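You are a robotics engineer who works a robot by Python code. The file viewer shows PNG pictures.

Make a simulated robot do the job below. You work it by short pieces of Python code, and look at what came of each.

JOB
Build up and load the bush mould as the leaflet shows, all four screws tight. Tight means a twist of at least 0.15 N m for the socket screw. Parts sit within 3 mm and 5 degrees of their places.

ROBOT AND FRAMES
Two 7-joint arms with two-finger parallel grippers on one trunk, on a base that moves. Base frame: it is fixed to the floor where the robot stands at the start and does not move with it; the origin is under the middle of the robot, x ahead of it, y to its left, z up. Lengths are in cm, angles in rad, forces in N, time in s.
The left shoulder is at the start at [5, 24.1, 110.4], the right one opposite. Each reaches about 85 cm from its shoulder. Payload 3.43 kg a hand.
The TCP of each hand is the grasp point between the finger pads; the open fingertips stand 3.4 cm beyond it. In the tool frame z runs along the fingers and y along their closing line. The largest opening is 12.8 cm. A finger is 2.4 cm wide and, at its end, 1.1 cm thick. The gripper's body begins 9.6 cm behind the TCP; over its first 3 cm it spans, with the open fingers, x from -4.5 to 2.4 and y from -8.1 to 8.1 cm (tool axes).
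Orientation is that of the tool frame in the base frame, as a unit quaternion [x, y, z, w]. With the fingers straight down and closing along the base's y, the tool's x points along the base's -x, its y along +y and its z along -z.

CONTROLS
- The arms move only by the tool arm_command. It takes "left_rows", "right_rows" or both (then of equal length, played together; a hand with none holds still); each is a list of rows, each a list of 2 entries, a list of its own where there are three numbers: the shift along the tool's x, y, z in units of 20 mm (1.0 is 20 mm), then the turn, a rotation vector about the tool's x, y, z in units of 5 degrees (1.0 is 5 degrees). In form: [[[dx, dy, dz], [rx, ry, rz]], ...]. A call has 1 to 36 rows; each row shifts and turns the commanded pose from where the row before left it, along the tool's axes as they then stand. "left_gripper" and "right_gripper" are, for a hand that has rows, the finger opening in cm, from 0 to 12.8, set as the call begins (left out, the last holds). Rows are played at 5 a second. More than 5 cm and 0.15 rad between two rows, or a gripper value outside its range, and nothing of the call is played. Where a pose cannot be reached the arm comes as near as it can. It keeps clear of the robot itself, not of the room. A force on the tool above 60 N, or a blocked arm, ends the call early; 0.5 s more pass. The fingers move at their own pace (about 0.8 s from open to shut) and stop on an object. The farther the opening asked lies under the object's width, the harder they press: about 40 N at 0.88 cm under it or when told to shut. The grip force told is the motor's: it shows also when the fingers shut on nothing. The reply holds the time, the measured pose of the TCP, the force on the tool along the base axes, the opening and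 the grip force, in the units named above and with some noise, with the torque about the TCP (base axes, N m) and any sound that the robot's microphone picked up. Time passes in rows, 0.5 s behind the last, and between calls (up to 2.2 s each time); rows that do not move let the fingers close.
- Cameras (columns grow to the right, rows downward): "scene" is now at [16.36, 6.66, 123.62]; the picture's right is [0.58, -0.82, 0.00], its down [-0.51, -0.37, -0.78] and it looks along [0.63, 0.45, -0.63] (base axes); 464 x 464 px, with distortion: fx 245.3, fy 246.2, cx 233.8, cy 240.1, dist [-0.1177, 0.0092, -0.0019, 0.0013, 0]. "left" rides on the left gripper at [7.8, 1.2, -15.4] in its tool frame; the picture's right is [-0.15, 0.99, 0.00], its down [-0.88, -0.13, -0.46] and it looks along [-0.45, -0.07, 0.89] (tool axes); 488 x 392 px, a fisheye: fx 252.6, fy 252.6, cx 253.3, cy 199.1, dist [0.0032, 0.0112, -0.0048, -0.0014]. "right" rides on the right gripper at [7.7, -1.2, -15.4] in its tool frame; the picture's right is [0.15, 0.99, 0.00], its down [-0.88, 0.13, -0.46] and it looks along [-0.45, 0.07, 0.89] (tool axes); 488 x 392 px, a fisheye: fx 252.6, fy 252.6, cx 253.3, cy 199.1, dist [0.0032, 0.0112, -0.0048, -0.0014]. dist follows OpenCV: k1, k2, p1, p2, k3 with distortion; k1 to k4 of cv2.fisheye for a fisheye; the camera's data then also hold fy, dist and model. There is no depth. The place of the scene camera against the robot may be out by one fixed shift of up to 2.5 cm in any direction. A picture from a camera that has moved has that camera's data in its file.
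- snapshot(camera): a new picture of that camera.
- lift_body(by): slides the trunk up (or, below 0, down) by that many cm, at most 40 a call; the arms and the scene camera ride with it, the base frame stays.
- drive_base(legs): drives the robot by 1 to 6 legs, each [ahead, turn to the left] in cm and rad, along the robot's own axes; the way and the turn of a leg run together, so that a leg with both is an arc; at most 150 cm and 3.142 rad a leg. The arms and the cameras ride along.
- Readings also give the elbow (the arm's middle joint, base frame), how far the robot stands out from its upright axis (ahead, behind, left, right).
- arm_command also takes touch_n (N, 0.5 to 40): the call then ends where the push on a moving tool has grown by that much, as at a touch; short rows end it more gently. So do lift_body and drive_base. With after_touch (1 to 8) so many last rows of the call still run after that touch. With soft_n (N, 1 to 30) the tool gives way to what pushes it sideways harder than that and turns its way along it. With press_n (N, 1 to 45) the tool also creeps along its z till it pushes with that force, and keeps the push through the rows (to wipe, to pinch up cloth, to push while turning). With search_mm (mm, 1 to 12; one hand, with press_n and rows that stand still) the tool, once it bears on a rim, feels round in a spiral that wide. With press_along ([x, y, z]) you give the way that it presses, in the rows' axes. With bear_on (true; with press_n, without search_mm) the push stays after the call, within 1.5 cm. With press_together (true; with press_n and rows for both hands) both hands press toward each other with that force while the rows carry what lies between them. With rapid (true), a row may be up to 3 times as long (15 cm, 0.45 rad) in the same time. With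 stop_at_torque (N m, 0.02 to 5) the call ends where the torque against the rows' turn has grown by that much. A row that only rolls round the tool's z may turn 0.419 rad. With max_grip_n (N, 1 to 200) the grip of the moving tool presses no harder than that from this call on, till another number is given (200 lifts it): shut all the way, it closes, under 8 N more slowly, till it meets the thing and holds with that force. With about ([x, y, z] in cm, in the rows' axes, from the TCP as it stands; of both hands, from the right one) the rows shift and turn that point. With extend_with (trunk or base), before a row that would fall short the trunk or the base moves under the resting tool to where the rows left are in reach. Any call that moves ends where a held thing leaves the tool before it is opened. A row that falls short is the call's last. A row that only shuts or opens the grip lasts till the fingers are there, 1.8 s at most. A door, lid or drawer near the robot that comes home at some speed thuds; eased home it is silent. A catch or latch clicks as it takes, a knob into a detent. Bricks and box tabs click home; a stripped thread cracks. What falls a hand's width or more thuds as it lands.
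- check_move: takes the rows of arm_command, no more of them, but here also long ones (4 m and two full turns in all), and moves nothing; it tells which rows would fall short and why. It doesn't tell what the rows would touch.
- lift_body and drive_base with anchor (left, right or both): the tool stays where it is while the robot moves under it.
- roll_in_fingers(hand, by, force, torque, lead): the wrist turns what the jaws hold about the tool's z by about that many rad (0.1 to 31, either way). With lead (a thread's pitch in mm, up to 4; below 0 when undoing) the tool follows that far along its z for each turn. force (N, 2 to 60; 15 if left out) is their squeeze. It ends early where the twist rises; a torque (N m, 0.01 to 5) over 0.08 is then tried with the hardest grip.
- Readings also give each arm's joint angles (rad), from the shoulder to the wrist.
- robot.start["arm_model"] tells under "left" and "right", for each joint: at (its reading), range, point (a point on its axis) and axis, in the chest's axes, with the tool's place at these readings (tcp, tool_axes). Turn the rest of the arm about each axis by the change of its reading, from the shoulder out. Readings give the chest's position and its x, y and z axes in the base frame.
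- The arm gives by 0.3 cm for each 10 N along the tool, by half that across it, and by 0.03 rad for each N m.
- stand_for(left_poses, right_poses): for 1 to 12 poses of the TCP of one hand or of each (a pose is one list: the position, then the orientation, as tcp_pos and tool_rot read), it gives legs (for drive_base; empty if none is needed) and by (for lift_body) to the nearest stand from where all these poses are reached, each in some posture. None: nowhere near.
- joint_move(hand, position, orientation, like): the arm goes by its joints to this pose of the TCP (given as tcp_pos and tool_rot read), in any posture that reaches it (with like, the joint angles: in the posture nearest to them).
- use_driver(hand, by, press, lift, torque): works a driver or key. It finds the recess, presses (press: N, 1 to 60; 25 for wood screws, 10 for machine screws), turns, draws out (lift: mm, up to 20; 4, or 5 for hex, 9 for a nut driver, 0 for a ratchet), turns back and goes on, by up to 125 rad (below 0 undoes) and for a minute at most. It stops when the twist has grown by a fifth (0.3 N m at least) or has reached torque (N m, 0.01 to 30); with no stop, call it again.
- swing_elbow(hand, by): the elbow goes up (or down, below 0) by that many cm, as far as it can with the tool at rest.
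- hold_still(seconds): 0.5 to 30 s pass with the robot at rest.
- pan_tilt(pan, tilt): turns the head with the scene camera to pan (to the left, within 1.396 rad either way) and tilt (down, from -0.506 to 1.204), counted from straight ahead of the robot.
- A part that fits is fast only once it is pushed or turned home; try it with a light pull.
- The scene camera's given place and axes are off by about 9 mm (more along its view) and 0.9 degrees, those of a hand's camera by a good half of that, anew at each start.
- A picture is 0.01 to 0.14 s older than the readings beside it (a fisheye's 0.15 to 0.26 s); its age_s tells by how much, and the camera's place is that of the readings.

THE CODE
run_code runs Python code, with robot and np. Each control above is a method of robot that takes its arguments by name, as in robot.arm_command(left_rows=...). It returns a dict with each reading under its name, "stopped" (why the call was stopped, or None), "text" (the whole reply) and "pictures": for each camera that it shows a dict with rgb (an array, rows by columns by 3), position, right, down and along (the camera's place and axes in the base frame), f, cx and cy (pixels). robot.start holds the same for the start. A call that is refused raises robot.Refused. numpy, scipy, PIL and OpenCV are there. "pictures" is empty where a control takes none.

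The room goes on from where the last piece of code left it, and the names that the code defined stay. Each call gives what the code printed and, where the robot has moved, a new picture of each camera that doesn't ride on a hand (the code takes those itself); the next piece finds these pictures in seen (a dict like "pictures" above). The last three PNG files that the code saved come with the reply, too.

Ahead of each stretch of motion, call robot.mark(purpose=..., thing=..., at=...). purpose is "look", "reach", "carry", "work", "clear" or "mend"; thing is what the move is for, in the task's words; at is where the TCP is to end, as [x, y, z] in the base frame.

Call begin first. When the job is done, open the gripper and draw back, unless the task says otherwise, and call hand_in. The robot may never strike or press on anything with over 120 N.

Request:
begin()

```text
The code runs in /workdir/runs/start0.
clock: 0.0
left_tcp_pos: [24.28, 36.77, 104.49]
left_tool_rot: [0.0, 1.0, -0.001, 0.001]
left_force: [0.4, 0.3, 0.1]
left_ft_torque: [0.03, 0.0, 0.01]
left_finger_gap: 12.8
left_finger_force: 0.1
left_joint angles: [0.581, 2.145, -0.127, 2.283, 2.267, -1.618, 0.518]
left_elbow: [-2.53, 50.49, 125.25]
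right_tcp_pos: [37.23, 2.82, 116.25]
right_tool_rot: [0.0, 1.0, 0.0, 0.001]
right_force: [0.5, -0.3, -0.5]
right_ft_torque: [-0.01, 0.0, 0.01]
right_finger_gap: 12.79
right_finger_force: 0.0
right_joint angles: [2.093, 0.038, -1.246, 1.279, 2.018, -2.011, 1.429]
right_elbow: [31.19, -23.48, 126.31]
trunk travel left (down, up): [-27.5, 12.6]
robot x, y, heading: [0.19, 0.39, -0.001]
stands out: [41.7, 28.0, 57.7, 30.1]
chest position: [-0.08, 0.05, 110.5]
chest axes: [[1.0, 0.0, 0.0], [0.0, 1.0, 0.0], [0.0, 0.0, 1.0]]
head pan, tilt: [0.618, 0.682]
at 0 s; pictures: scene
```

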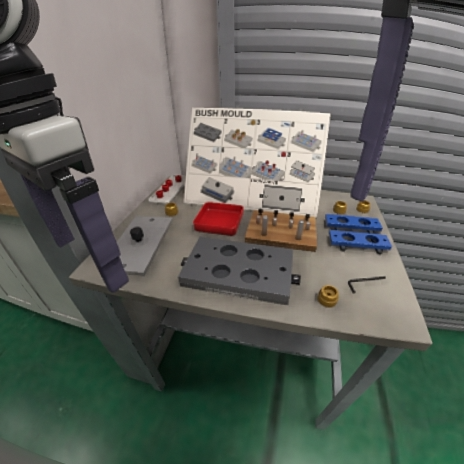

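```python
import numpy as np, cv2, json
from PIL import Image
print(robot.start.keys())
for k,v in robot.start.items():
    if k not in ('pictures','text'): print(k, v)
p=robot.start['pictures']['scene']
print({k:v for k,v in p.items() if k!='rgb'})
def save(a,name,scale=1,crop=None):
    if crop is not None:
        x0,y0,x1,y1=crop
        a=a[y0:y1,x0:x1]
    if scale!=1:
        a=cv2.resize(a,None,fx=scale,fy=scale,interpolation=cv2.INTER_CUBIC)
    Image.fromarray(a).save(name)
save(p['rgb'],'s0.png',4,(100,90,420,330))
L=robot.snapshot(camera='left'); R=robot.snapshot(camera='right')
print(L.keys())
print({k:v for k,v in L['pictures']['left'].items() if k!='rgb'})
print({k:v for k,v in R['pictures']['right'].items() if k!='rgb'})
save(L['pictures']['left']['rgb'],'l0.png',2)
save(R['pictures']['right']['rgb'],'r0.png',2)
```

```text
dict_keys(['stopped', 'text', 'clock', 'left_tcp_pos', 'left_tool_rot', 'left_force', 'left_ft_torque', 'left_finger_gap', 'left_finger_force', 'left_joint angles', 'left_elbow', 'right_tcp_pos', 'right_tool_rot', 'right_force', 'right_ft_torque', 'right_finger_gap', 'right_finger_force', 'right_joint angles', 'right_elbow', 'trunk travel left (down, up)', 'robot x, y, heading', 'stands out', 'chest position', 'chest axes', 'head pan, tilt', 'pictures', 'arm_model'])
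stopped None
clock 0.0
left_tcp_pos [24.28, 36.77, 104.49]
left_tool_rot [0.0, 1.0, -0.001, 0.001]
left_force [0.4, 0.3, 0.1]
left_ft_torque [0.03, 0.0, 0.01]
left_finger_gap 12.8
left_finger_force 0.1
left_joint angles [0.581, 2.145, -0.127, 2.283, 2.267, -1.618, 0.518]
left_elbow [-2.53, 50.49, 125.25]
right_tcp_pos [37.23, 2.82, 116.25]
right_tool_rot [0.0, 1.0, 0.0, 0.001]
right_force [0.5, -0.3, -0.5]
right_ft_torque [-0.01, 0.0, 0.01]
right_finger_gap 12.79
right_finger_force 0.0
right_joint angles [2.093, 0.038, -1.246, 1.279, 2.018, -2.011, 1.429]
right_elbow [31.19, -23.48, 126.31]
trunk travel left (down, up) [-27.5, 12.6]
robot x, y, heading [0.19, 0.39, -0.001]
stands out [41.7, 28.0, 57.7, 30.1]
chest position [-0.08, 0.05, 110.5]
chest axes [[1.0, 0.0, 0.0], [0.0, 1.0, 0.0], [0.0, 0.0, 1.0]]
head pan, tilt [0.618, 0.682]
arm_model {'left': {'at': [0.58119, 2.14571, -0.12793, 2.28307, 2.26788, -1.61844, 0.51871], 'range': [[-1.15192, 2.96706], [-0.40143, 2.56563], [-2.56563, 2.56563], [0.03491, 2.51327], [-2.86234, 2.86234], [-2.00713, 2.00713], [-3.00197, 3.00197]], 'point': [[5.0, 17.67, 0.0], [5.0, 24.11, 0.0], [2.22, 31.92, 4.23], [-2.48, 50.27, 15.0], [6.55, 46.87, 16.74], [24.24, 36.75, 17.7], [24.24, 36.75, 12.2]], 'axis': [[0.0, -1.0, 0.0], [0.8358, 0.0, 0.549], [0.2985, -0.8392, -0.4546], [0.3502, 0.5394, -0.7658], [-0.8671, 0.4959, -0.0472], [-0.4965, -0.868, -0.0002], [0.0002, -0.0003, 1.0]], 'slides': [False, False, False, False, False, False, False], 'tcp': [24.24, 36.76, -5.9], 'tool_axes': [[-1.0, 0.0008, 0.0002], [0.0008, 1.0, 0.0003], [-0.0002, 0.0003, -1.0]]}, 'right': {'at': [2.0923, 0.03892, -1.24617, 1.27968, 2.01778, -2.00992, 1.43012], 'range': [[-1.15192, 2.96706], [-0.40143, 2.56563], [-2.56563, 2.56563], [0.03491, 2.51327], [-2.86234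, 2.86234], [-2.00713, 2.00713], [-3.00197, 3.00197]], 'point': [[5.0, -17.68, 0.0], [5.0, -24.12, 0.0], [13.06, -24.48, 4.63], [31.61, -23.43, 16.02], [34.56, -15.44, 20.89], [37.15, 2.84, 29.57], [37.16, 2.84, 24.07]], 'axis': [[0.0, -1.0, 0.0], [0.4981, 0.0, -0.8671], [0.8665, -0.0389, 0.4977], [-0.4828, -0.3188, 0.8156], [0.1271, 0.896, 0.4254], [0.99, -0.1409, 0.001], [0.001, 0.0001, -1.0]], 'slides': [False, False, False, False, False, False, False], 'tcp': [37.18, 2.84, 5.97], 'tool_axes': [[-1.0, 0.0007, -0.001], [0.0007, 1.0, 0.0001], [0.001, 0.0001, -1.0]]}}
{'position': array([ 16.36,   6.66, 123.62]), 'right': array([ 0.5793, -0.8151,  0.    ]), 'down': array([-0.5143, -0.3655, -0.7759]), 'along': array([ 0.6324,  0.4495, -0.6309]), 'f': 245.3, 'cx': 233.8, 'cy': 240.1, 'fy': 246.2, 'dist': array([-0.1177,  0.0092, -0.0019,  0.0013,  0.    ]), 'model': 'radial', 'age_s': 0.029}
dict_keys(['stopped', 'text', 'taken', 'pictures'])
{'position': array([ 16.38,  37.97, 119.97]), 'right': array([ 0.1473,  0.9891, -0.0011]), 'down': array([ 0.8805, -0.1307,  0.4557]), 'along': array([ 0.4506, -0.0681, -0.8901]), 'f': 252.6, 'cx': 253.3, 'cy': 199.1, 'fy': 252.6, 'dist': array([ 0.0032,  0.0112, -0.0048, -0.0014]), 'model': 'fisheye', 'age_s': 0.226}
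{'position': array([ 29.34,   1.77, 131.79]), 'right': array([-0.1462,  0.9892, -0.0018]), 'down': array([0.8803, 0.131 , 0.456 ]), 'along': array([ 0.4513,  0.0651, -0.89  ]), 'f': 252.6, 'cx': 253.3, 'cy': 199.1, 'fy': 252.6, 'dist': array([ 0.0032,  0.0112, -0.0048, -0.0014]), 'model': 'fisheye', 'age_s': 0.174}
at 0 s; pictures: s0.png, l0.png, r0.png
```

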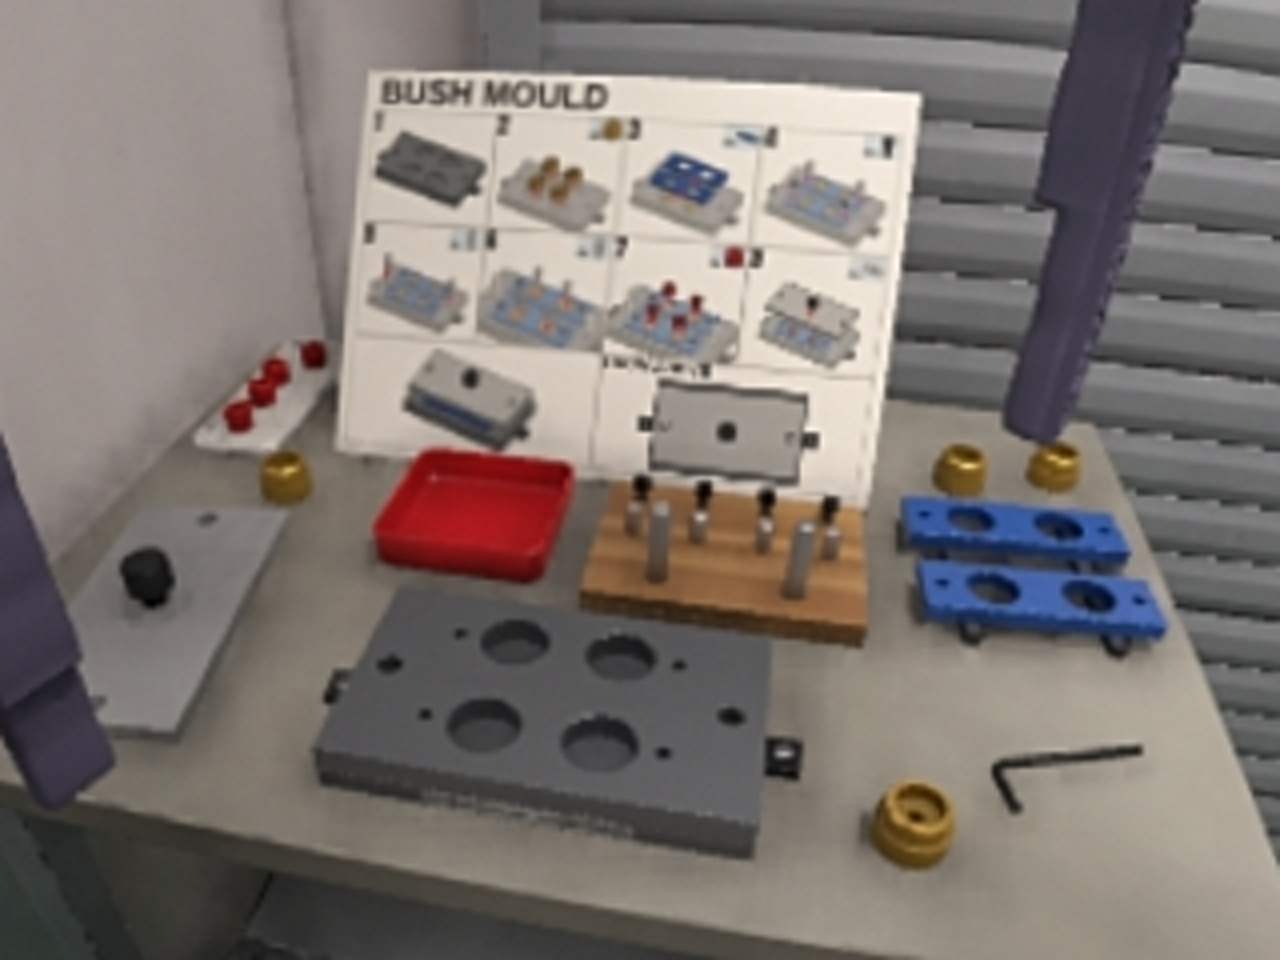

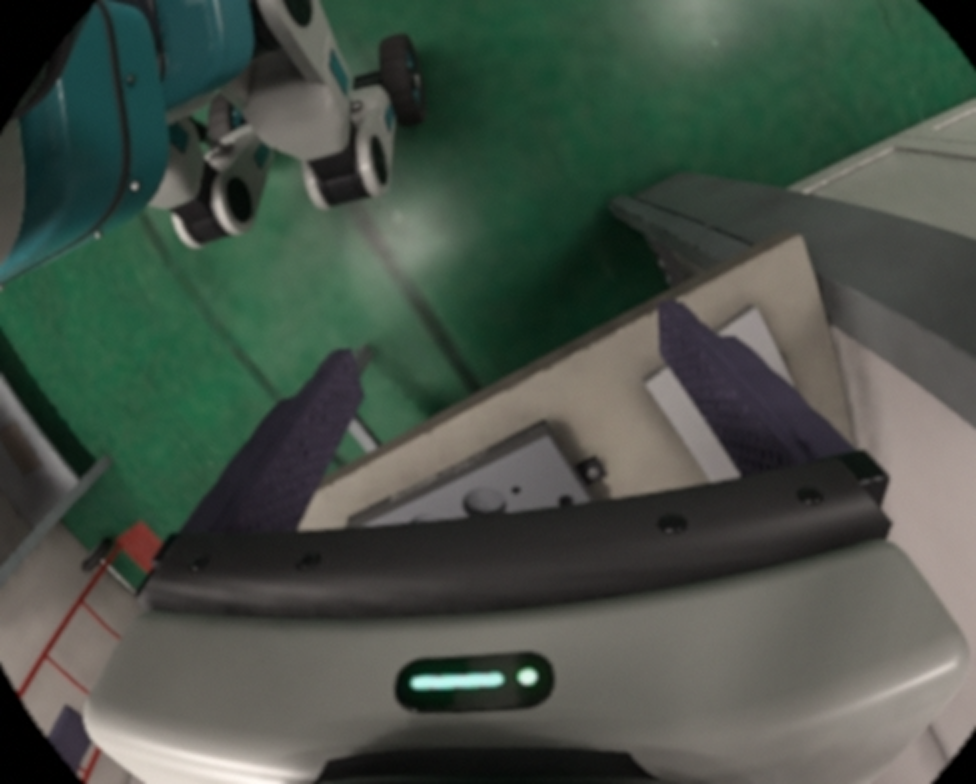

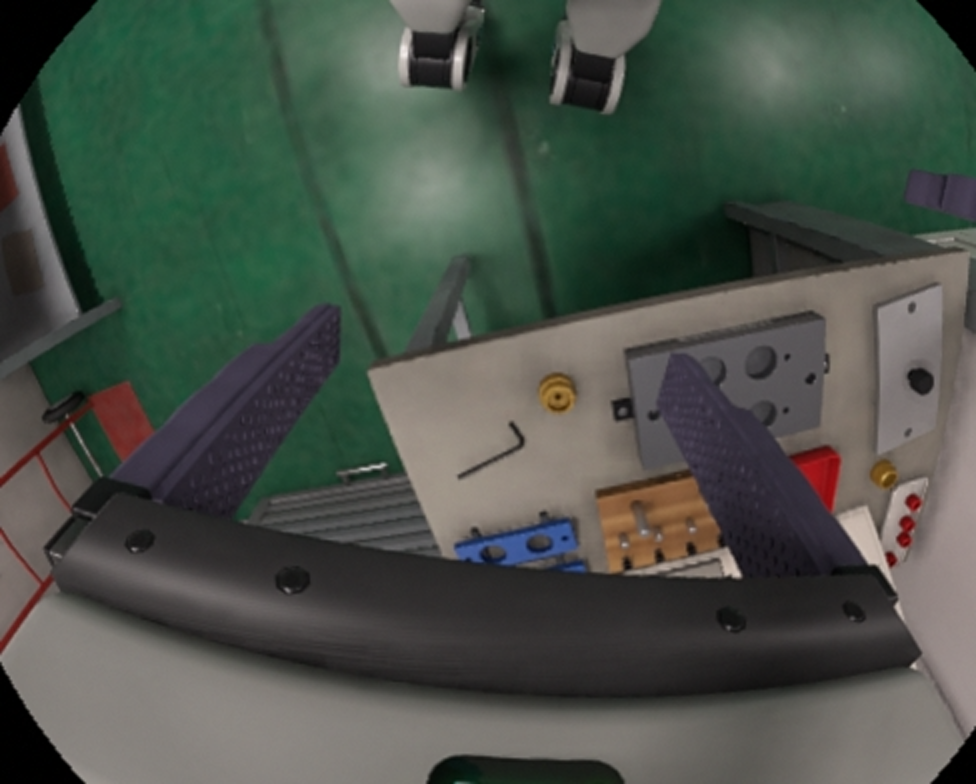

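```python
def snap(cam,n=1):
    ims=[]
    for i in range(n):
        r=robot.snapshot(camera=cam)
        p=r['pictures'][cam]
        ims.append(p['rgb'].astype(np.float32))
    p=dict(p)
    p['rgb']=np.clip(np.mean(ims,0),0,255).round().astype(np.uint8)
    p['f32']=np.mean(ims,0)
    return p
S0=snap('scene',8)
R0=snap('right',6)
L0=snap('left',6)
save(S0['rgb'],'s0.png',8,(180,100,340,220))
save(S0['rgb'],'s1.png',7,(230,185,420,320))
save(S0['rgb'],'s2.png',7,(110,165,300,310))
print(robot.snapshot(camera='scene')['text'])
```

```text
taken
at 0 s; pictures: s0.png, s1.png, s2.png
```

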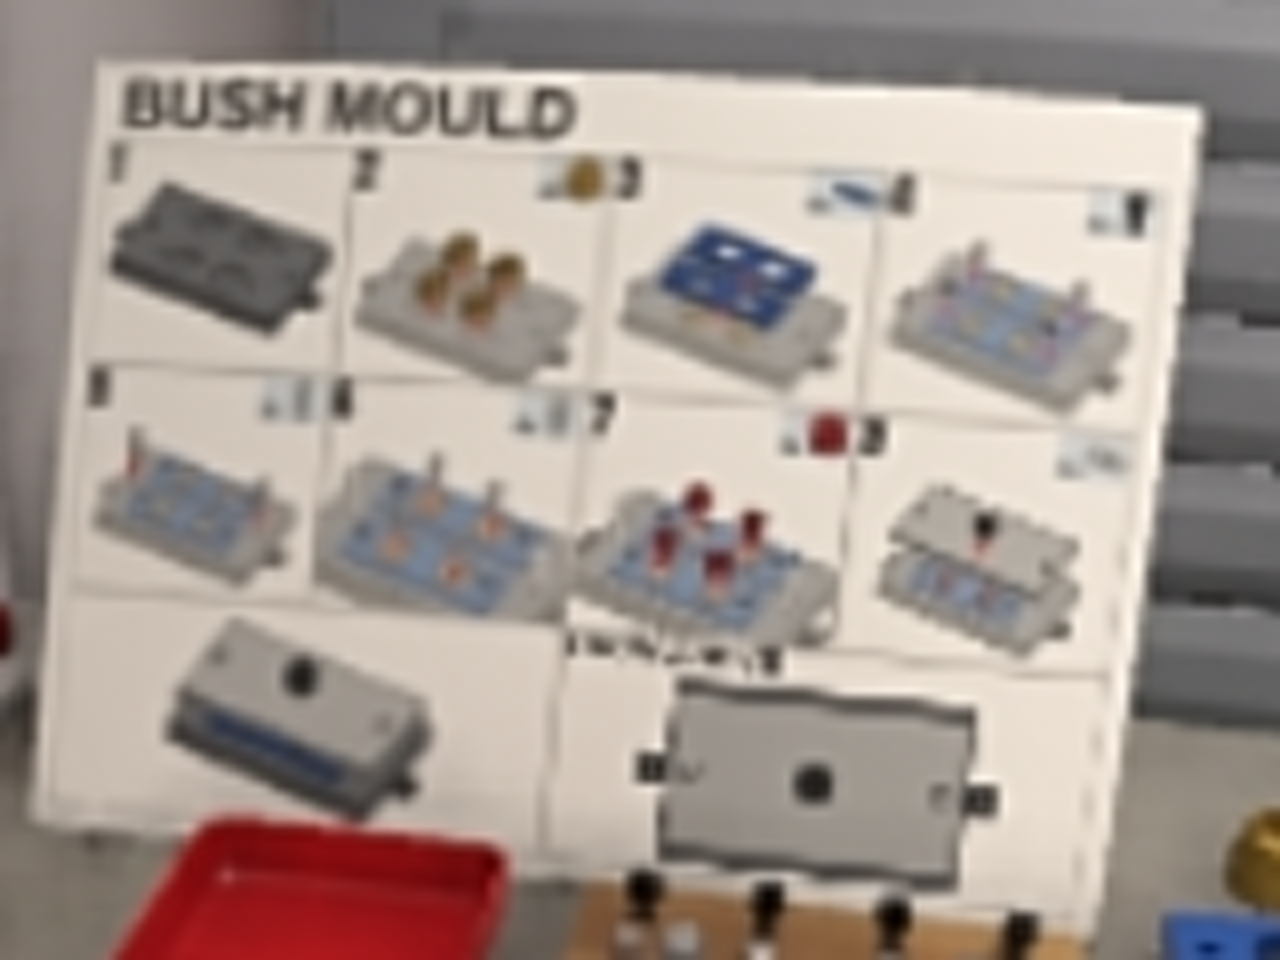

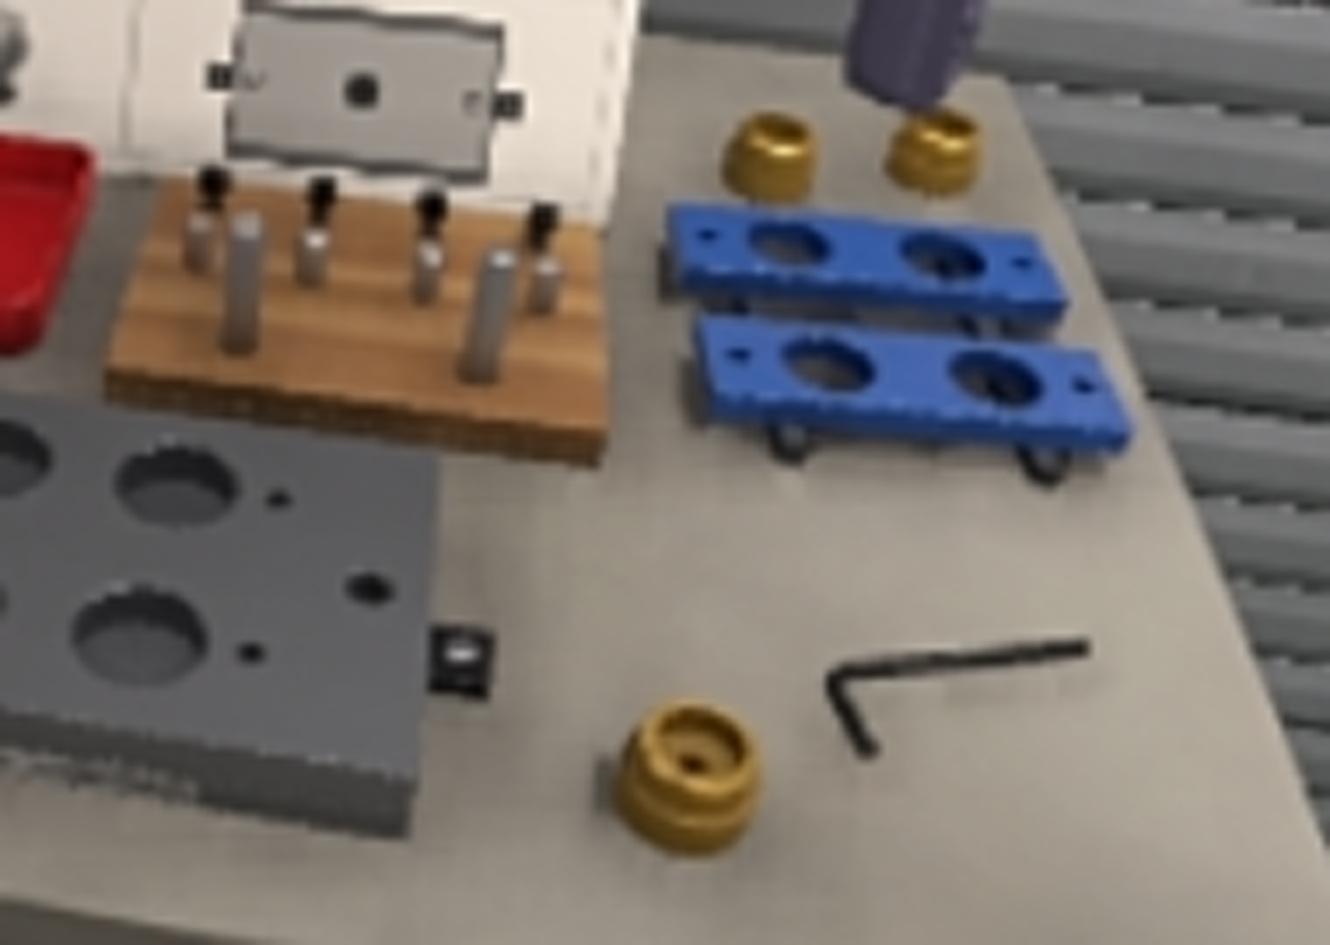

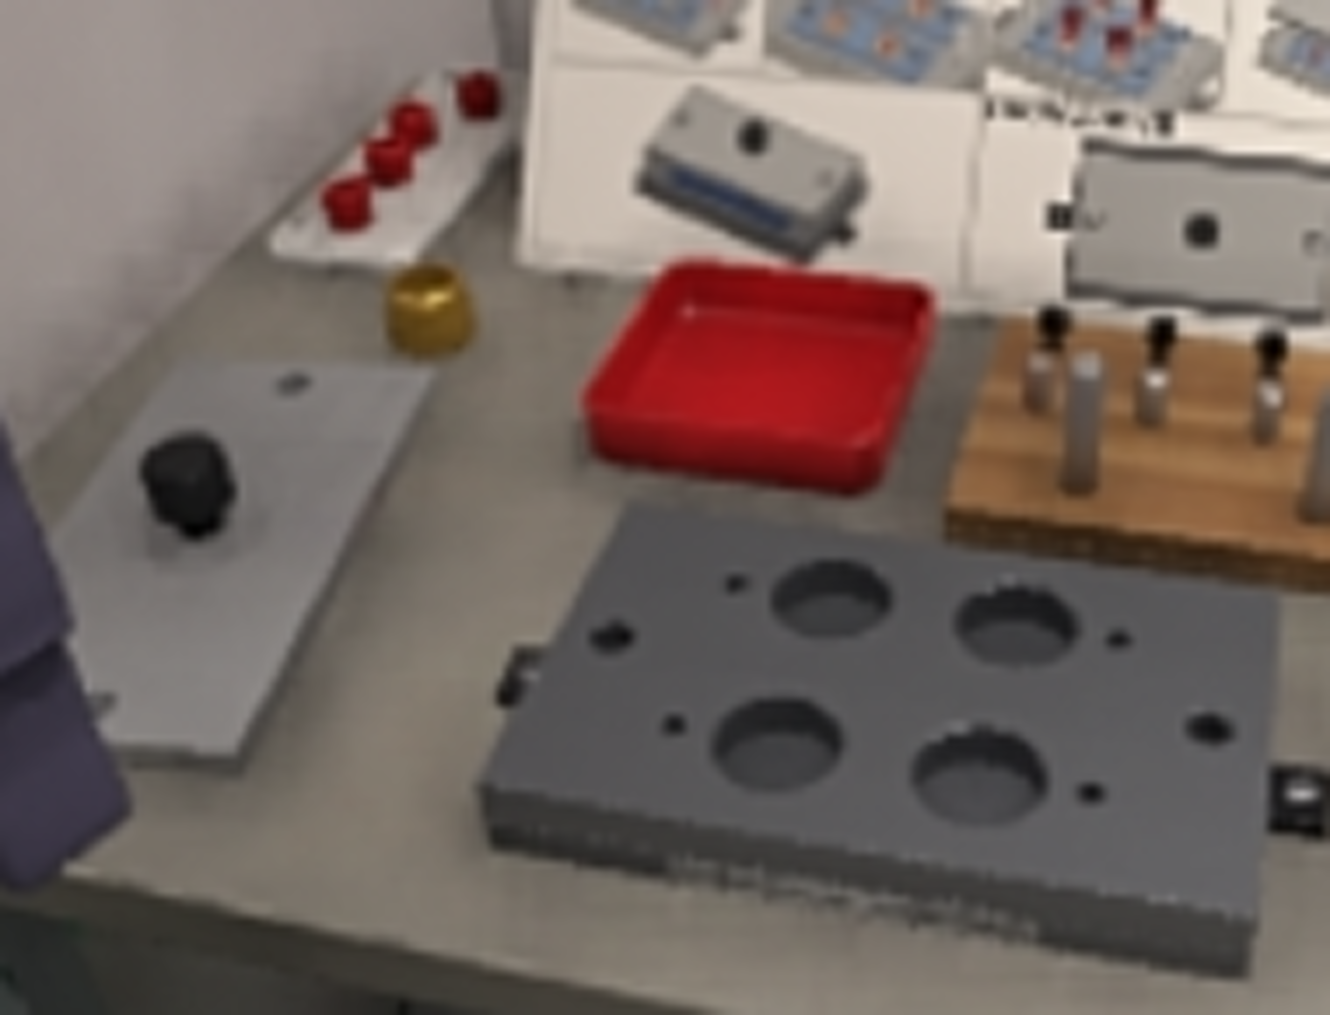

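```python
from scipy.spatial.transform import Rotation as Rot
from scipy.optimize import least_squares
def camR(p):
    M=np.stack([p['right'],p['down'],p['along']],1).astype(float)
    u,s,vt=np.linalg.svd(M); return u@vt
def proj(p,P):
    P=np.atleast_2d(np.array(P,float))
    c=(P-p['position'])@camR(p)
    d=np.array(p['dist'],float)
    if p['model']=='fisheye':
        r=np.hypot(c[:,0],c[:,1]); th=np.arctan2(r,c[:,2])
        td=th*(1+d[0]*th**2+d[1]*th**4+d[2]*th**6+d[3]*th**8)
        s=td/np.maximum(r,1e-9)
        x=c[:,0]*s;y=c[:,1]*s
    else:
        a=c[:,0]/c[:,2];b=c[:,1]/c[:,2];r2=a*a+b*b
        k=1+d[0]*r2+d[1]*r2**2+d[4]*r2**3
        x=a*k+2*d[2]*a*b+d[3]*(r2+2*a*a); y=b*k+d[2]*(r2+2*b*b)+2*d[3]*a*b
    return np.stack([p['f']*x+p['cx'],p['fy']*y+p['cy']],1)
def ray(p,uv):
    uv=np.atleast_2d(np.array(uv,float))
    x=(uv[:,0]-p['cx'])/p['f']; y=(uv[:,1]-p['cy'])/p['fy']
    d=np.array(p['dist'],float)
    if p['model']=='fisheye':
        td=np.hypot(x,y); th=td.copy()
        for i in range(20):
            th=td/(1+d[0]*th**2+d[1]*th**4+d[2]*th**6+d[3]*th**8)
        s=np.sin(th)/np.maximum(td,1e-9)
        c=np.stack([x*s,y*s,np.cos(th)],1)
    else:
        a=x.copy();b=y.copy()
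        for i in range(30):
            r2=a*a+b*b;k=1+d[0]*r2+d[1]*r2**2+d[4]*r2**3
            a=(x-(2*d[2]*a*b+d[3]*(r2+2*a*a)))/k; b=(y-(d[2]*(r2+2*b*b)+2*d[3]*a*b))/k
        c=np.stack([a,b,np.ones_like(a)],1); c/=np.linalg.norm(c,axis=1)[:,None]
    return c@camR(p).T
def onz(p,uv,z):
    d=ray(p,uv); t=(z-p['position'][2])/d[:,2]
    return p['position']+d*t[:,None]
def tri(obs):
    A=np.zeros((3,3));b=np.zeros(3)
    for p,uv in obs:
        d=ray(p,uv)[0]; M=np.eye(3)-np.outer(d,d); A+=M;b+=M@p['position']
    X=np.linalg.solve(A,b)
    return X,[np.round(proj(p,X)[0]-uv,1) for p,uv in obs]
np.set_printoptions(precision=2,suppress=True,linewidth=150)
def sp(x,y,s,o): return np.array([(x+.5)/s-.5+o[0],(y+.5)/s-.5+o[1]])
pairs={'insert':((692,740,7,(230,185)),(558,393,2,(0,0))),
'keyend':((1088,648,7,(230,185)),(459,477,2,(0,0))),
'keybend':((835,680,7,(230,185)),(522,444,2,(0,0))),
'corner':((432,344,1,(0,0)),(369,371,2,(0,0))),
'baseFR':((413,775,7,(230,185)),(626,350,2,(0,0))),
'baseFL':((482,788,7,(110,165)),(825,318,2,(0,0))),
'lidhole':((293,382,7,(110,165)),(908,433,2,(0,0))),
'pocketFL':((778,742,7,(110,165)),(761,362,2,(0,0))),
'guideL':((611,636,7,(110,165)),(810,379,2,(0,0))),
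}
for k,(a,b) in pairs.items():
    print(k,tri([(S0,sp(*a)),(R0,sp(*b))]))
print(tri([(S0,sp(611,636,7,(110,165))),(L0,sp(566,502,2,(0,0)))]))
print(tri([(S0,sp(778,742,7,(110,165))),(L0,sp(484,501,2,(0,0)))]))
print(tri([(S0,sp(482,788,7,(110,165))),(L0,sp(546,431,2,(0,0)))]))
save(R0['rgb'],'r0.png',5,(220,130,488,300))
```

```text
insert (array([49.74,  9.28, 88.68]), [array([-1.5, -1.5]), array([-1.7, -0.9])])
keyend (array([62.41,  0.57, 86.45]), [array([-2.7, -2.5]), array([-2.9, -1.7])])
keybend (array([57.76,  6.9 , 85.41]), [array([-2.4, -2.5]), array([-2.8, -1.6])])
corner (array([ 51.01, -10.02,  86.1 ]), [array([-4.2, -4. ]), array([-3.8, -2.4])])
baseFR (array([44.41, 14.82, 88.76]), [array([-1.1, -1.2]), array([-1.4, -0.7])])
baseFL (array([37.64, 36.45, 86.36]), [array([-2.3, -2.8]), array([-3.1, -1.3])])
lidhole (array([50.66, 61.54, 83.63]), [array([-1.5, -1.7]), array([-2. , -0.7])])
pocketFL (array([43.73, 29.95, 86.99]), [array([-1.9, -2.3]), array([-2.7, -1.2])])
guideL (array([44.84, 37.67, 86.25]), [array([-1.7, -2. ]), array([-2.4, -1. ])])
(array([46.4 , 39.  , 83.56]), [array([-0.3,  0.6]), array([0.1, 0.8])])
(array([45.8 , 31.43, 83.11]), [array([-0.8,  1.6]), array([0.3, 2.1])])
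(array([38.94, 37.98, 83.02]), [array([-0.6,  1. ]), array([0.3, 1.5])])
at 0 s; pictures: r0.png
```

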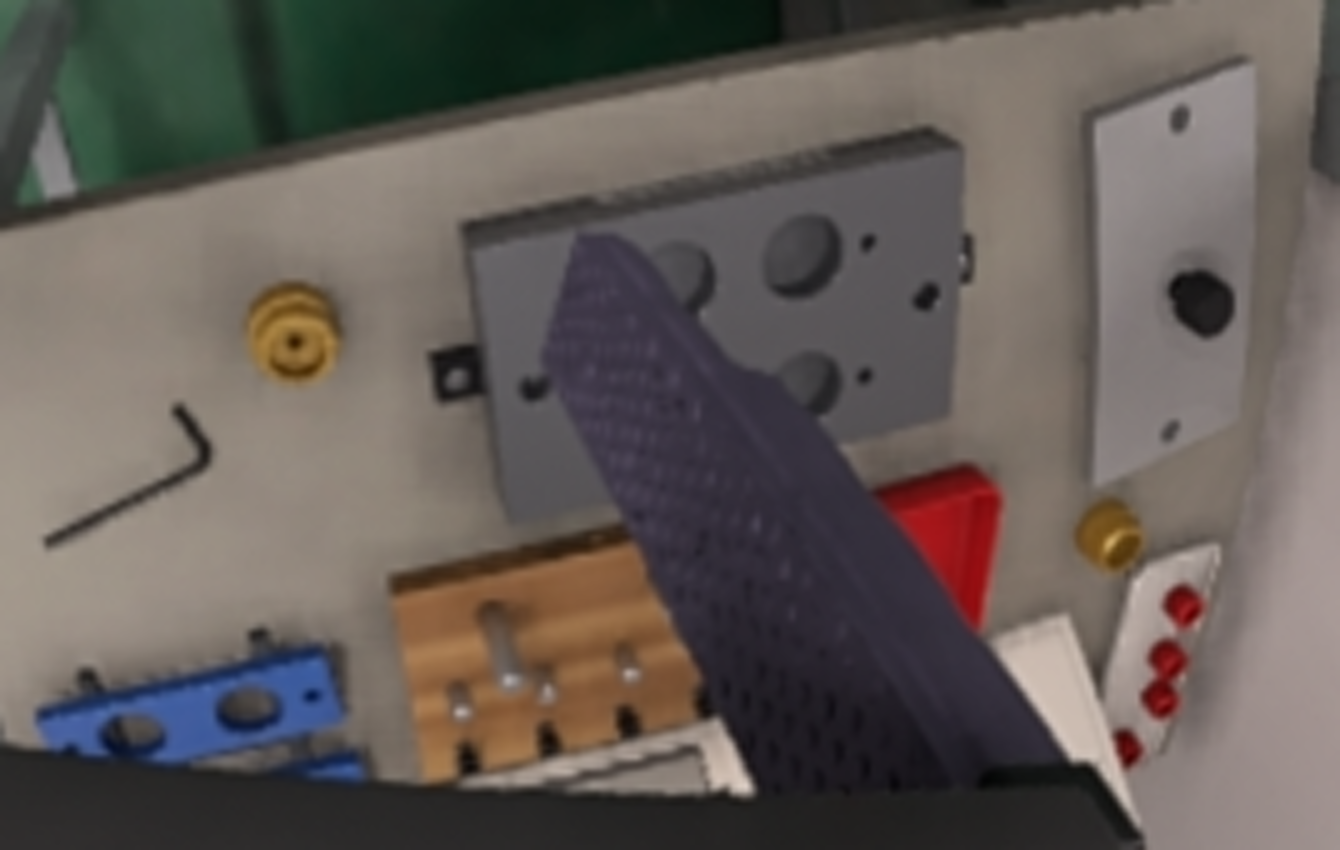

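```python
print(tri([(R0,sp(810,379,2,(0,0))),(L0,sp(566,502,2,(0,0)))]))
print(tri([(R0,sp(761,362,2,(0,0))),(L0,sp(484,501,2,(0,0)))]))
print(tri([(R0,sp(825,318,2,(0,0))),(L0,sp(546,431,2,(0,0)))]))
print(tri([(R0,sp(868,242,5,(220,130))),(L0,sp(516,490,2,(0,0)))]))
print(tri([(R0,sp(1093,122,5,(220,130))),(L0,sp(647,384,2,(0,0)))]))
print(tri([(R0,sp(1253,64,5,(220,130))),(L0,sp(757,310,2,(0,0)))]))
print(tri([(R0,sp(968,254,2,(0,0))),(L0,sp(803,237,2,(0,0)))]))
def ortho(p,z,x0,x1,y0,y1,ppc,grid=None,ang=0,org=(0,0)):
    # picture: up = +x, left = +y (in a frame turned by ang about org)
    xs=x1-(np.arange(int((x1-x0)*ppc))+.5)/ppc; ys=y1-(np.arange(int((y1-y0)*ppc))+.5)/ppc
    X,Y=np.meshgrid(xs,ys,indexing='ij')
    c,s=np.cos(ang),np.sin(ang)
    P=np.stack([org[0]+c*X-s*Y,org[1]+s*X+c*Y,np.full_like(X,z)],-1).reshape(-1,3)
    uv=proj(p,P).reshape(X.shape+(2,)).astype(np.float32)
    im=cv2.remap(p['rgb'],uv[...,0],uv[...,1],cv2.INTER_CUBIC)
    if grid:
        im=im.copy()
        for x in np.arange(np.ceil(x0/grid)*grid,x1,grid):
            r=int((x1-x)*ppc); ov=im.copy(); cv2.line(ov,(0,r),(im.shape[1],r),(0,255,255),1); im=cv2.addWeighted(ov,.35,im,.65,0); cv2.putText(im,'%g'%x,(2,r-2),0,.45,(255,255,0),1)
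        for y in np.arange(np.ceil(y0/grid)*grid,y1,grid):
            r=int((y1-y)*ppc); ov=im.copy(); cv2.line(ov,(r,0),(r,im.shape[0]),(0,255,255),1); im=cv2.addWeighted(ov,.35,im,.65,0); cv2.putText(im,'%g'%y,(r+2,12),0,.45,(255,255,0),1)
    return im
save(ortho(S0,81,20,110,-20,100,10,10),'o1.png')
save(ortho(R0,81,20,110,-20,100,10,10),'o2.png')
```

```text
(array([45.1 , 39.04, 85.24]), [array([-0.4, -0.9]), array([0.7, 1.1])])
(array([44.3 , 31.86, 84.82]), [array([-0.5, -1.3]), array([0.9, 1.5])])
(array([37.68, 38.1 , 85.15]), [array([-0.4, -1.4]), array([1. , 1.7])])
(array([43.1 , 34.83, 85.15]), [array([-0.3, -0.8]), array([0.6, 0.9])])
(array([35.23, 46.75, 83.73]), [array([-0.2, -0.7]), array([0.5, 0.8])])
(array([29.64, 56.1 , 84.4 ]), [array([-0.2, -0.6]), array([0.6, 0.9])])
(array([24.19, 60.95, 83.34]), [array([-0.2, -0.8]), array([0.7, 1.2])])
at 0 s; pictures: o1.png, o2.png
```

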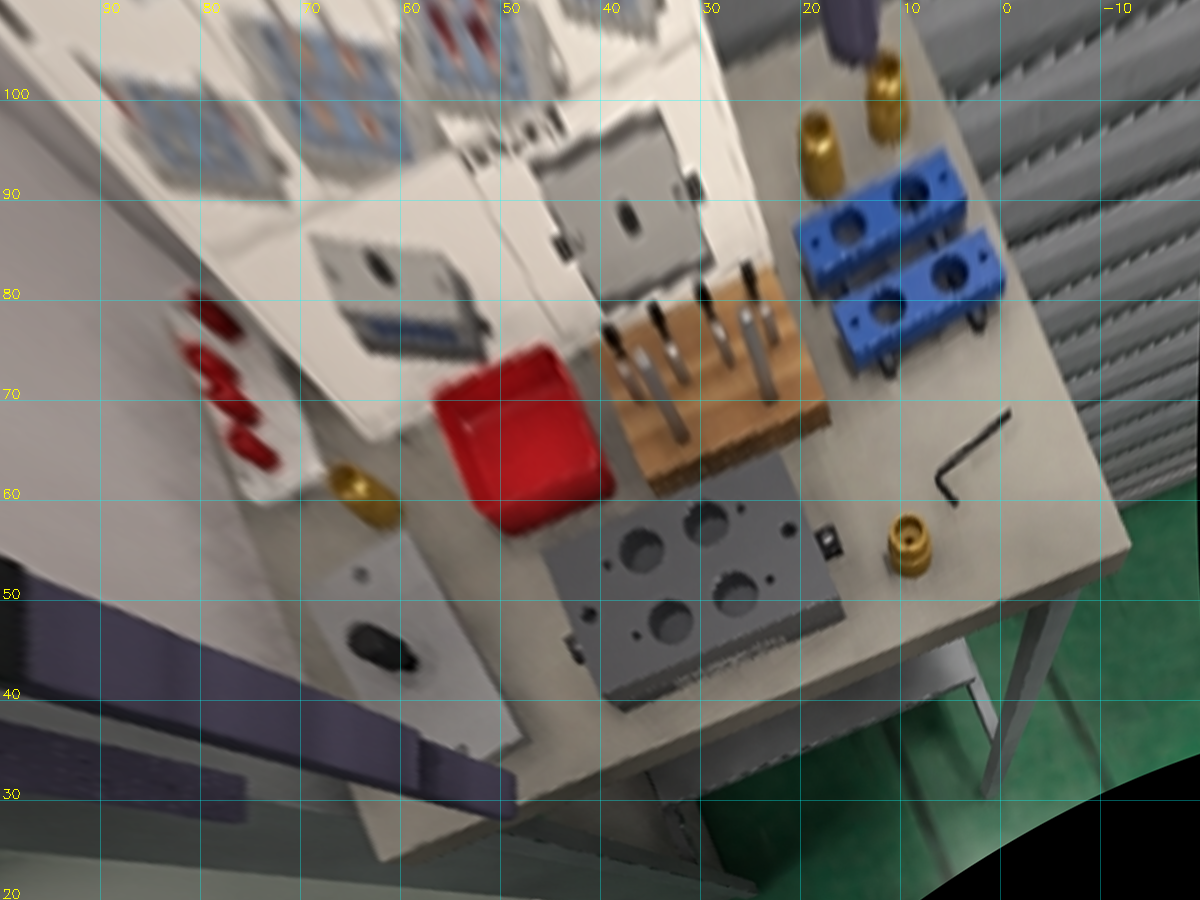

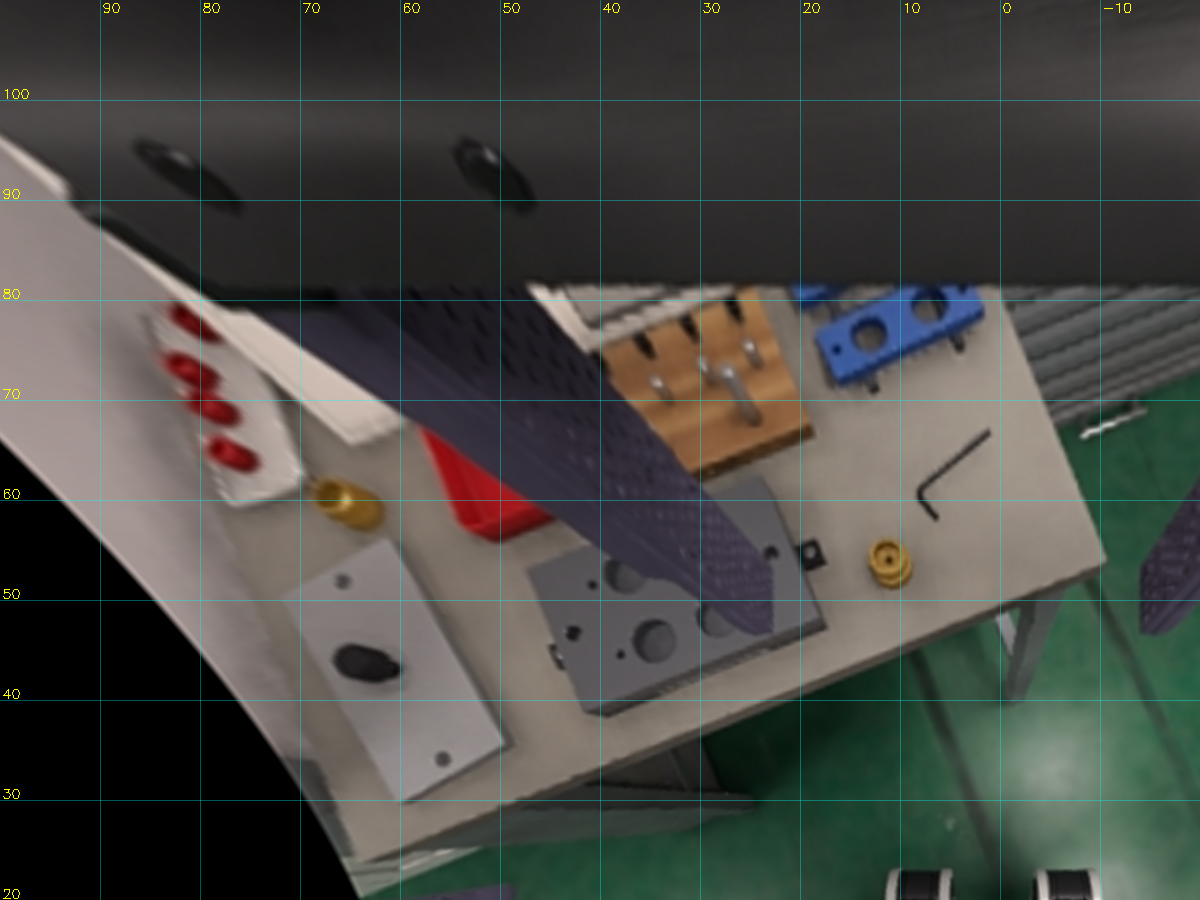

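```python
ZT=82.5
# table edge direction
a=onz(R0,sp(369,371,2,(0,0)),ZT)[0]; b=onz(R0,sp(968,254,2,(0,0)),ZT)[0]
print(a,b,np.linalg.norm(a-b),np.arctan2(*(b-a)[[1,0]])-np.pi/2)
a=onz(S0,[432,344],ZT)[0]; b=onz(S0,[70,276],ZT)[0]
print(a,b,np.linalg.norm(a-b),np.arctan2(*(b-a)[[1,0]])-np.pi/2)
TA=0.385
save(ortho(S0,ZT,30,115,-45,65,11,10,TA),'o1.png')
# wheels
print(tri([(R0,sp(590,105,2,(0,0))),(L0,sp(350,200,2,(0,0)))]))
print(tri([(R0,sp(435,88,2,(0,0))),(L0,sp(210,243,2,(0,0)))]))
# table legs, post
print('leg',onz(R0,sp(462,260,2,(0,0)),0),onz(S0,[320,426],0))
print('post',onz(R0,sp(728,209,2,(0,0)),0),onz(L0,sp(612,205,2,(0,0)),0),onz(S0,[160,390],0))
save(S0['rgb'],'s0.png',2.4)
```

```text
[ 53.19 -10.07  82.5 ] [24.27 62.19 82.5 ] 77.83264937302108 0.3806955065847444
[ 53.85 -12.51  82.5 ] [23.94 59.86 82.5 ] 78.30172048155333 0.39187306465236027
(array([17.83, 13.76, 44.53]), [array([0.1, 0.4]), array([-0.2, -0.4])])
(array([ 18.61, -11.86,  45.25]), [array([-0. , -0.2]), array([0.1, 0.2])])
leg [[57.31 -6.34  0.  ]] [[57.55 -9.95 -0.  ]]
post [[30.27 62.14  0.  ]] [[30.07 60.76  0.  ]] [[28.48 58.24  0.  ]]
at 0 s; pictures: o1.png, s0.png
```

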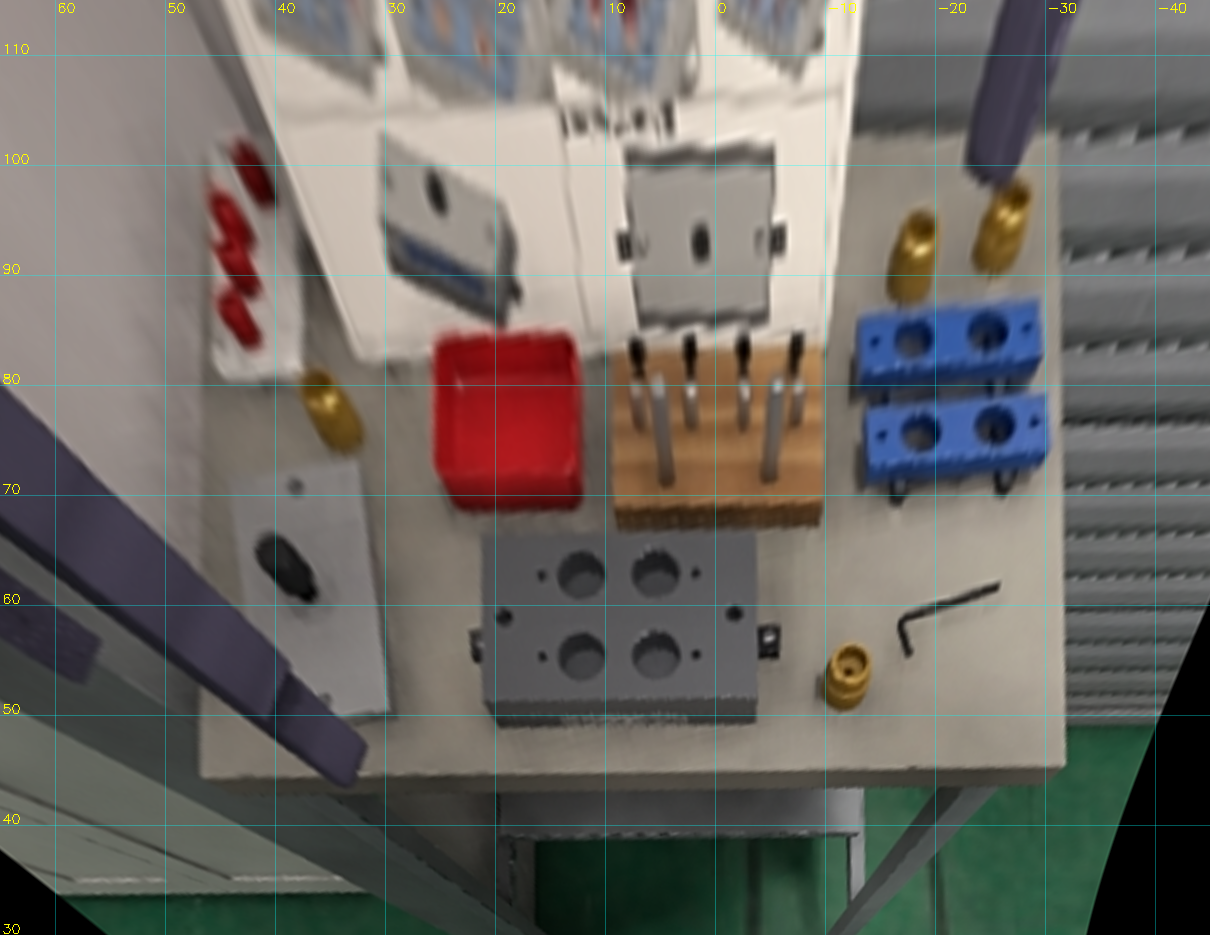

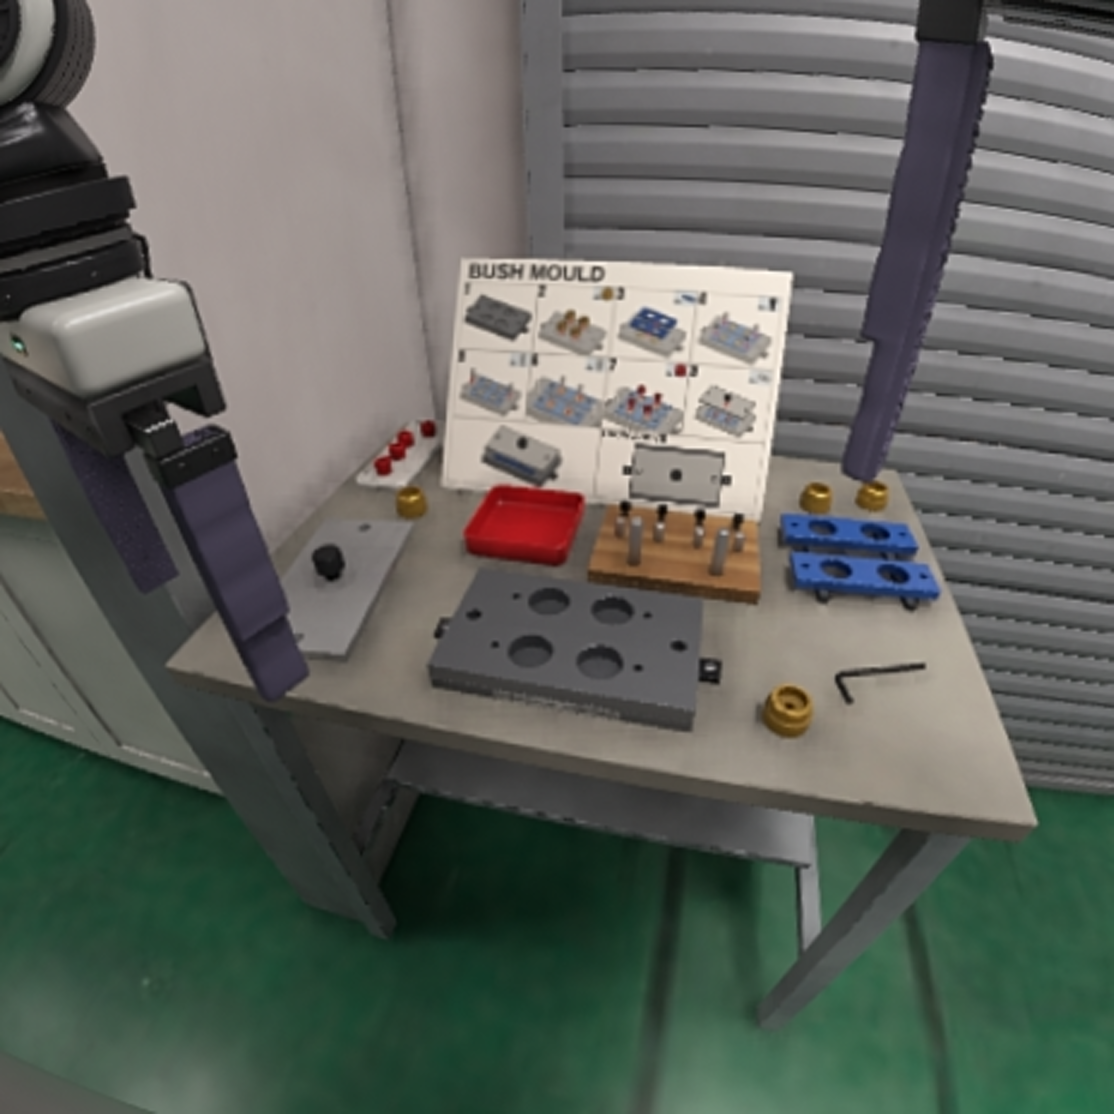

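```python
cT,sT=np.cos(TA),np.sin(TA)
def toT(P):
    P=np.atleast_2d(P); return np.stack([cT*P[:,0]+sT*P[:,1],-sT*P[:,0]+cT*P[:,1],P[:,2]],1).squeeze()
def toB(P):
    P=np.atleast_2d(np.array(P,float)); return np.stack([cT*P[:,0]-sT*P[:,1],sT*P[:,0]+cT*P[:,1],P[:,2]],1).squeeze()
def bright(a,g=0.6): return (255*(a/255.)**g).astype(np.uint8)
save(bright(L0['rgb']),'a.png',5,(280,60,488,260))
save(bright(S0['rgb']),'b.png',4,(0,130,230,410))
save(bright(R0['rgb']),'c.png',6,(340,70,488,240))
print(toT(onz(L0,sp(685,175,2,(0,0)),0)),toT(onz(L0,sp(612,205,2,(0,0)),0)),toT(onz(S0,[130,377],0)),toT(onz(S0,[160,390],0)))
r=robot.check_move(right_rows=[[[-5,0,10],[0,0,0]],[[-10,0,0],[0,0,0]]]); print(r)
```

```text
[52.23 64.63  0.  ] [50.69 45.02  0.  ] [49.71 60.38  0.  ] [48.27 43.28  0.  ]
{'stopped': None, 'text': 'right hand would fall short: row 2 (row 2: the arm is stretched; short by 8.5 cm and 0.0 rad; no clear posture reaches the last pose from here; it does with the base 20.0 cm ahead and 0.0 to the left; with extend_with the robot looks for a place from which the rows are in reach)', 'right hand would fall short': 'row 2 (row 2: the arm is stretched; short by 8.5 cm and 0.0 rad; no clear posture reaches the last pose from here; it does with the base 20.0 cm ahead and 0.0 to the left; with extend_with the robot looks for a place from which the rows are in reach)', 'pictures': {}}
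at 0 s; pictures: scene, a.png, b.png, c.png
```

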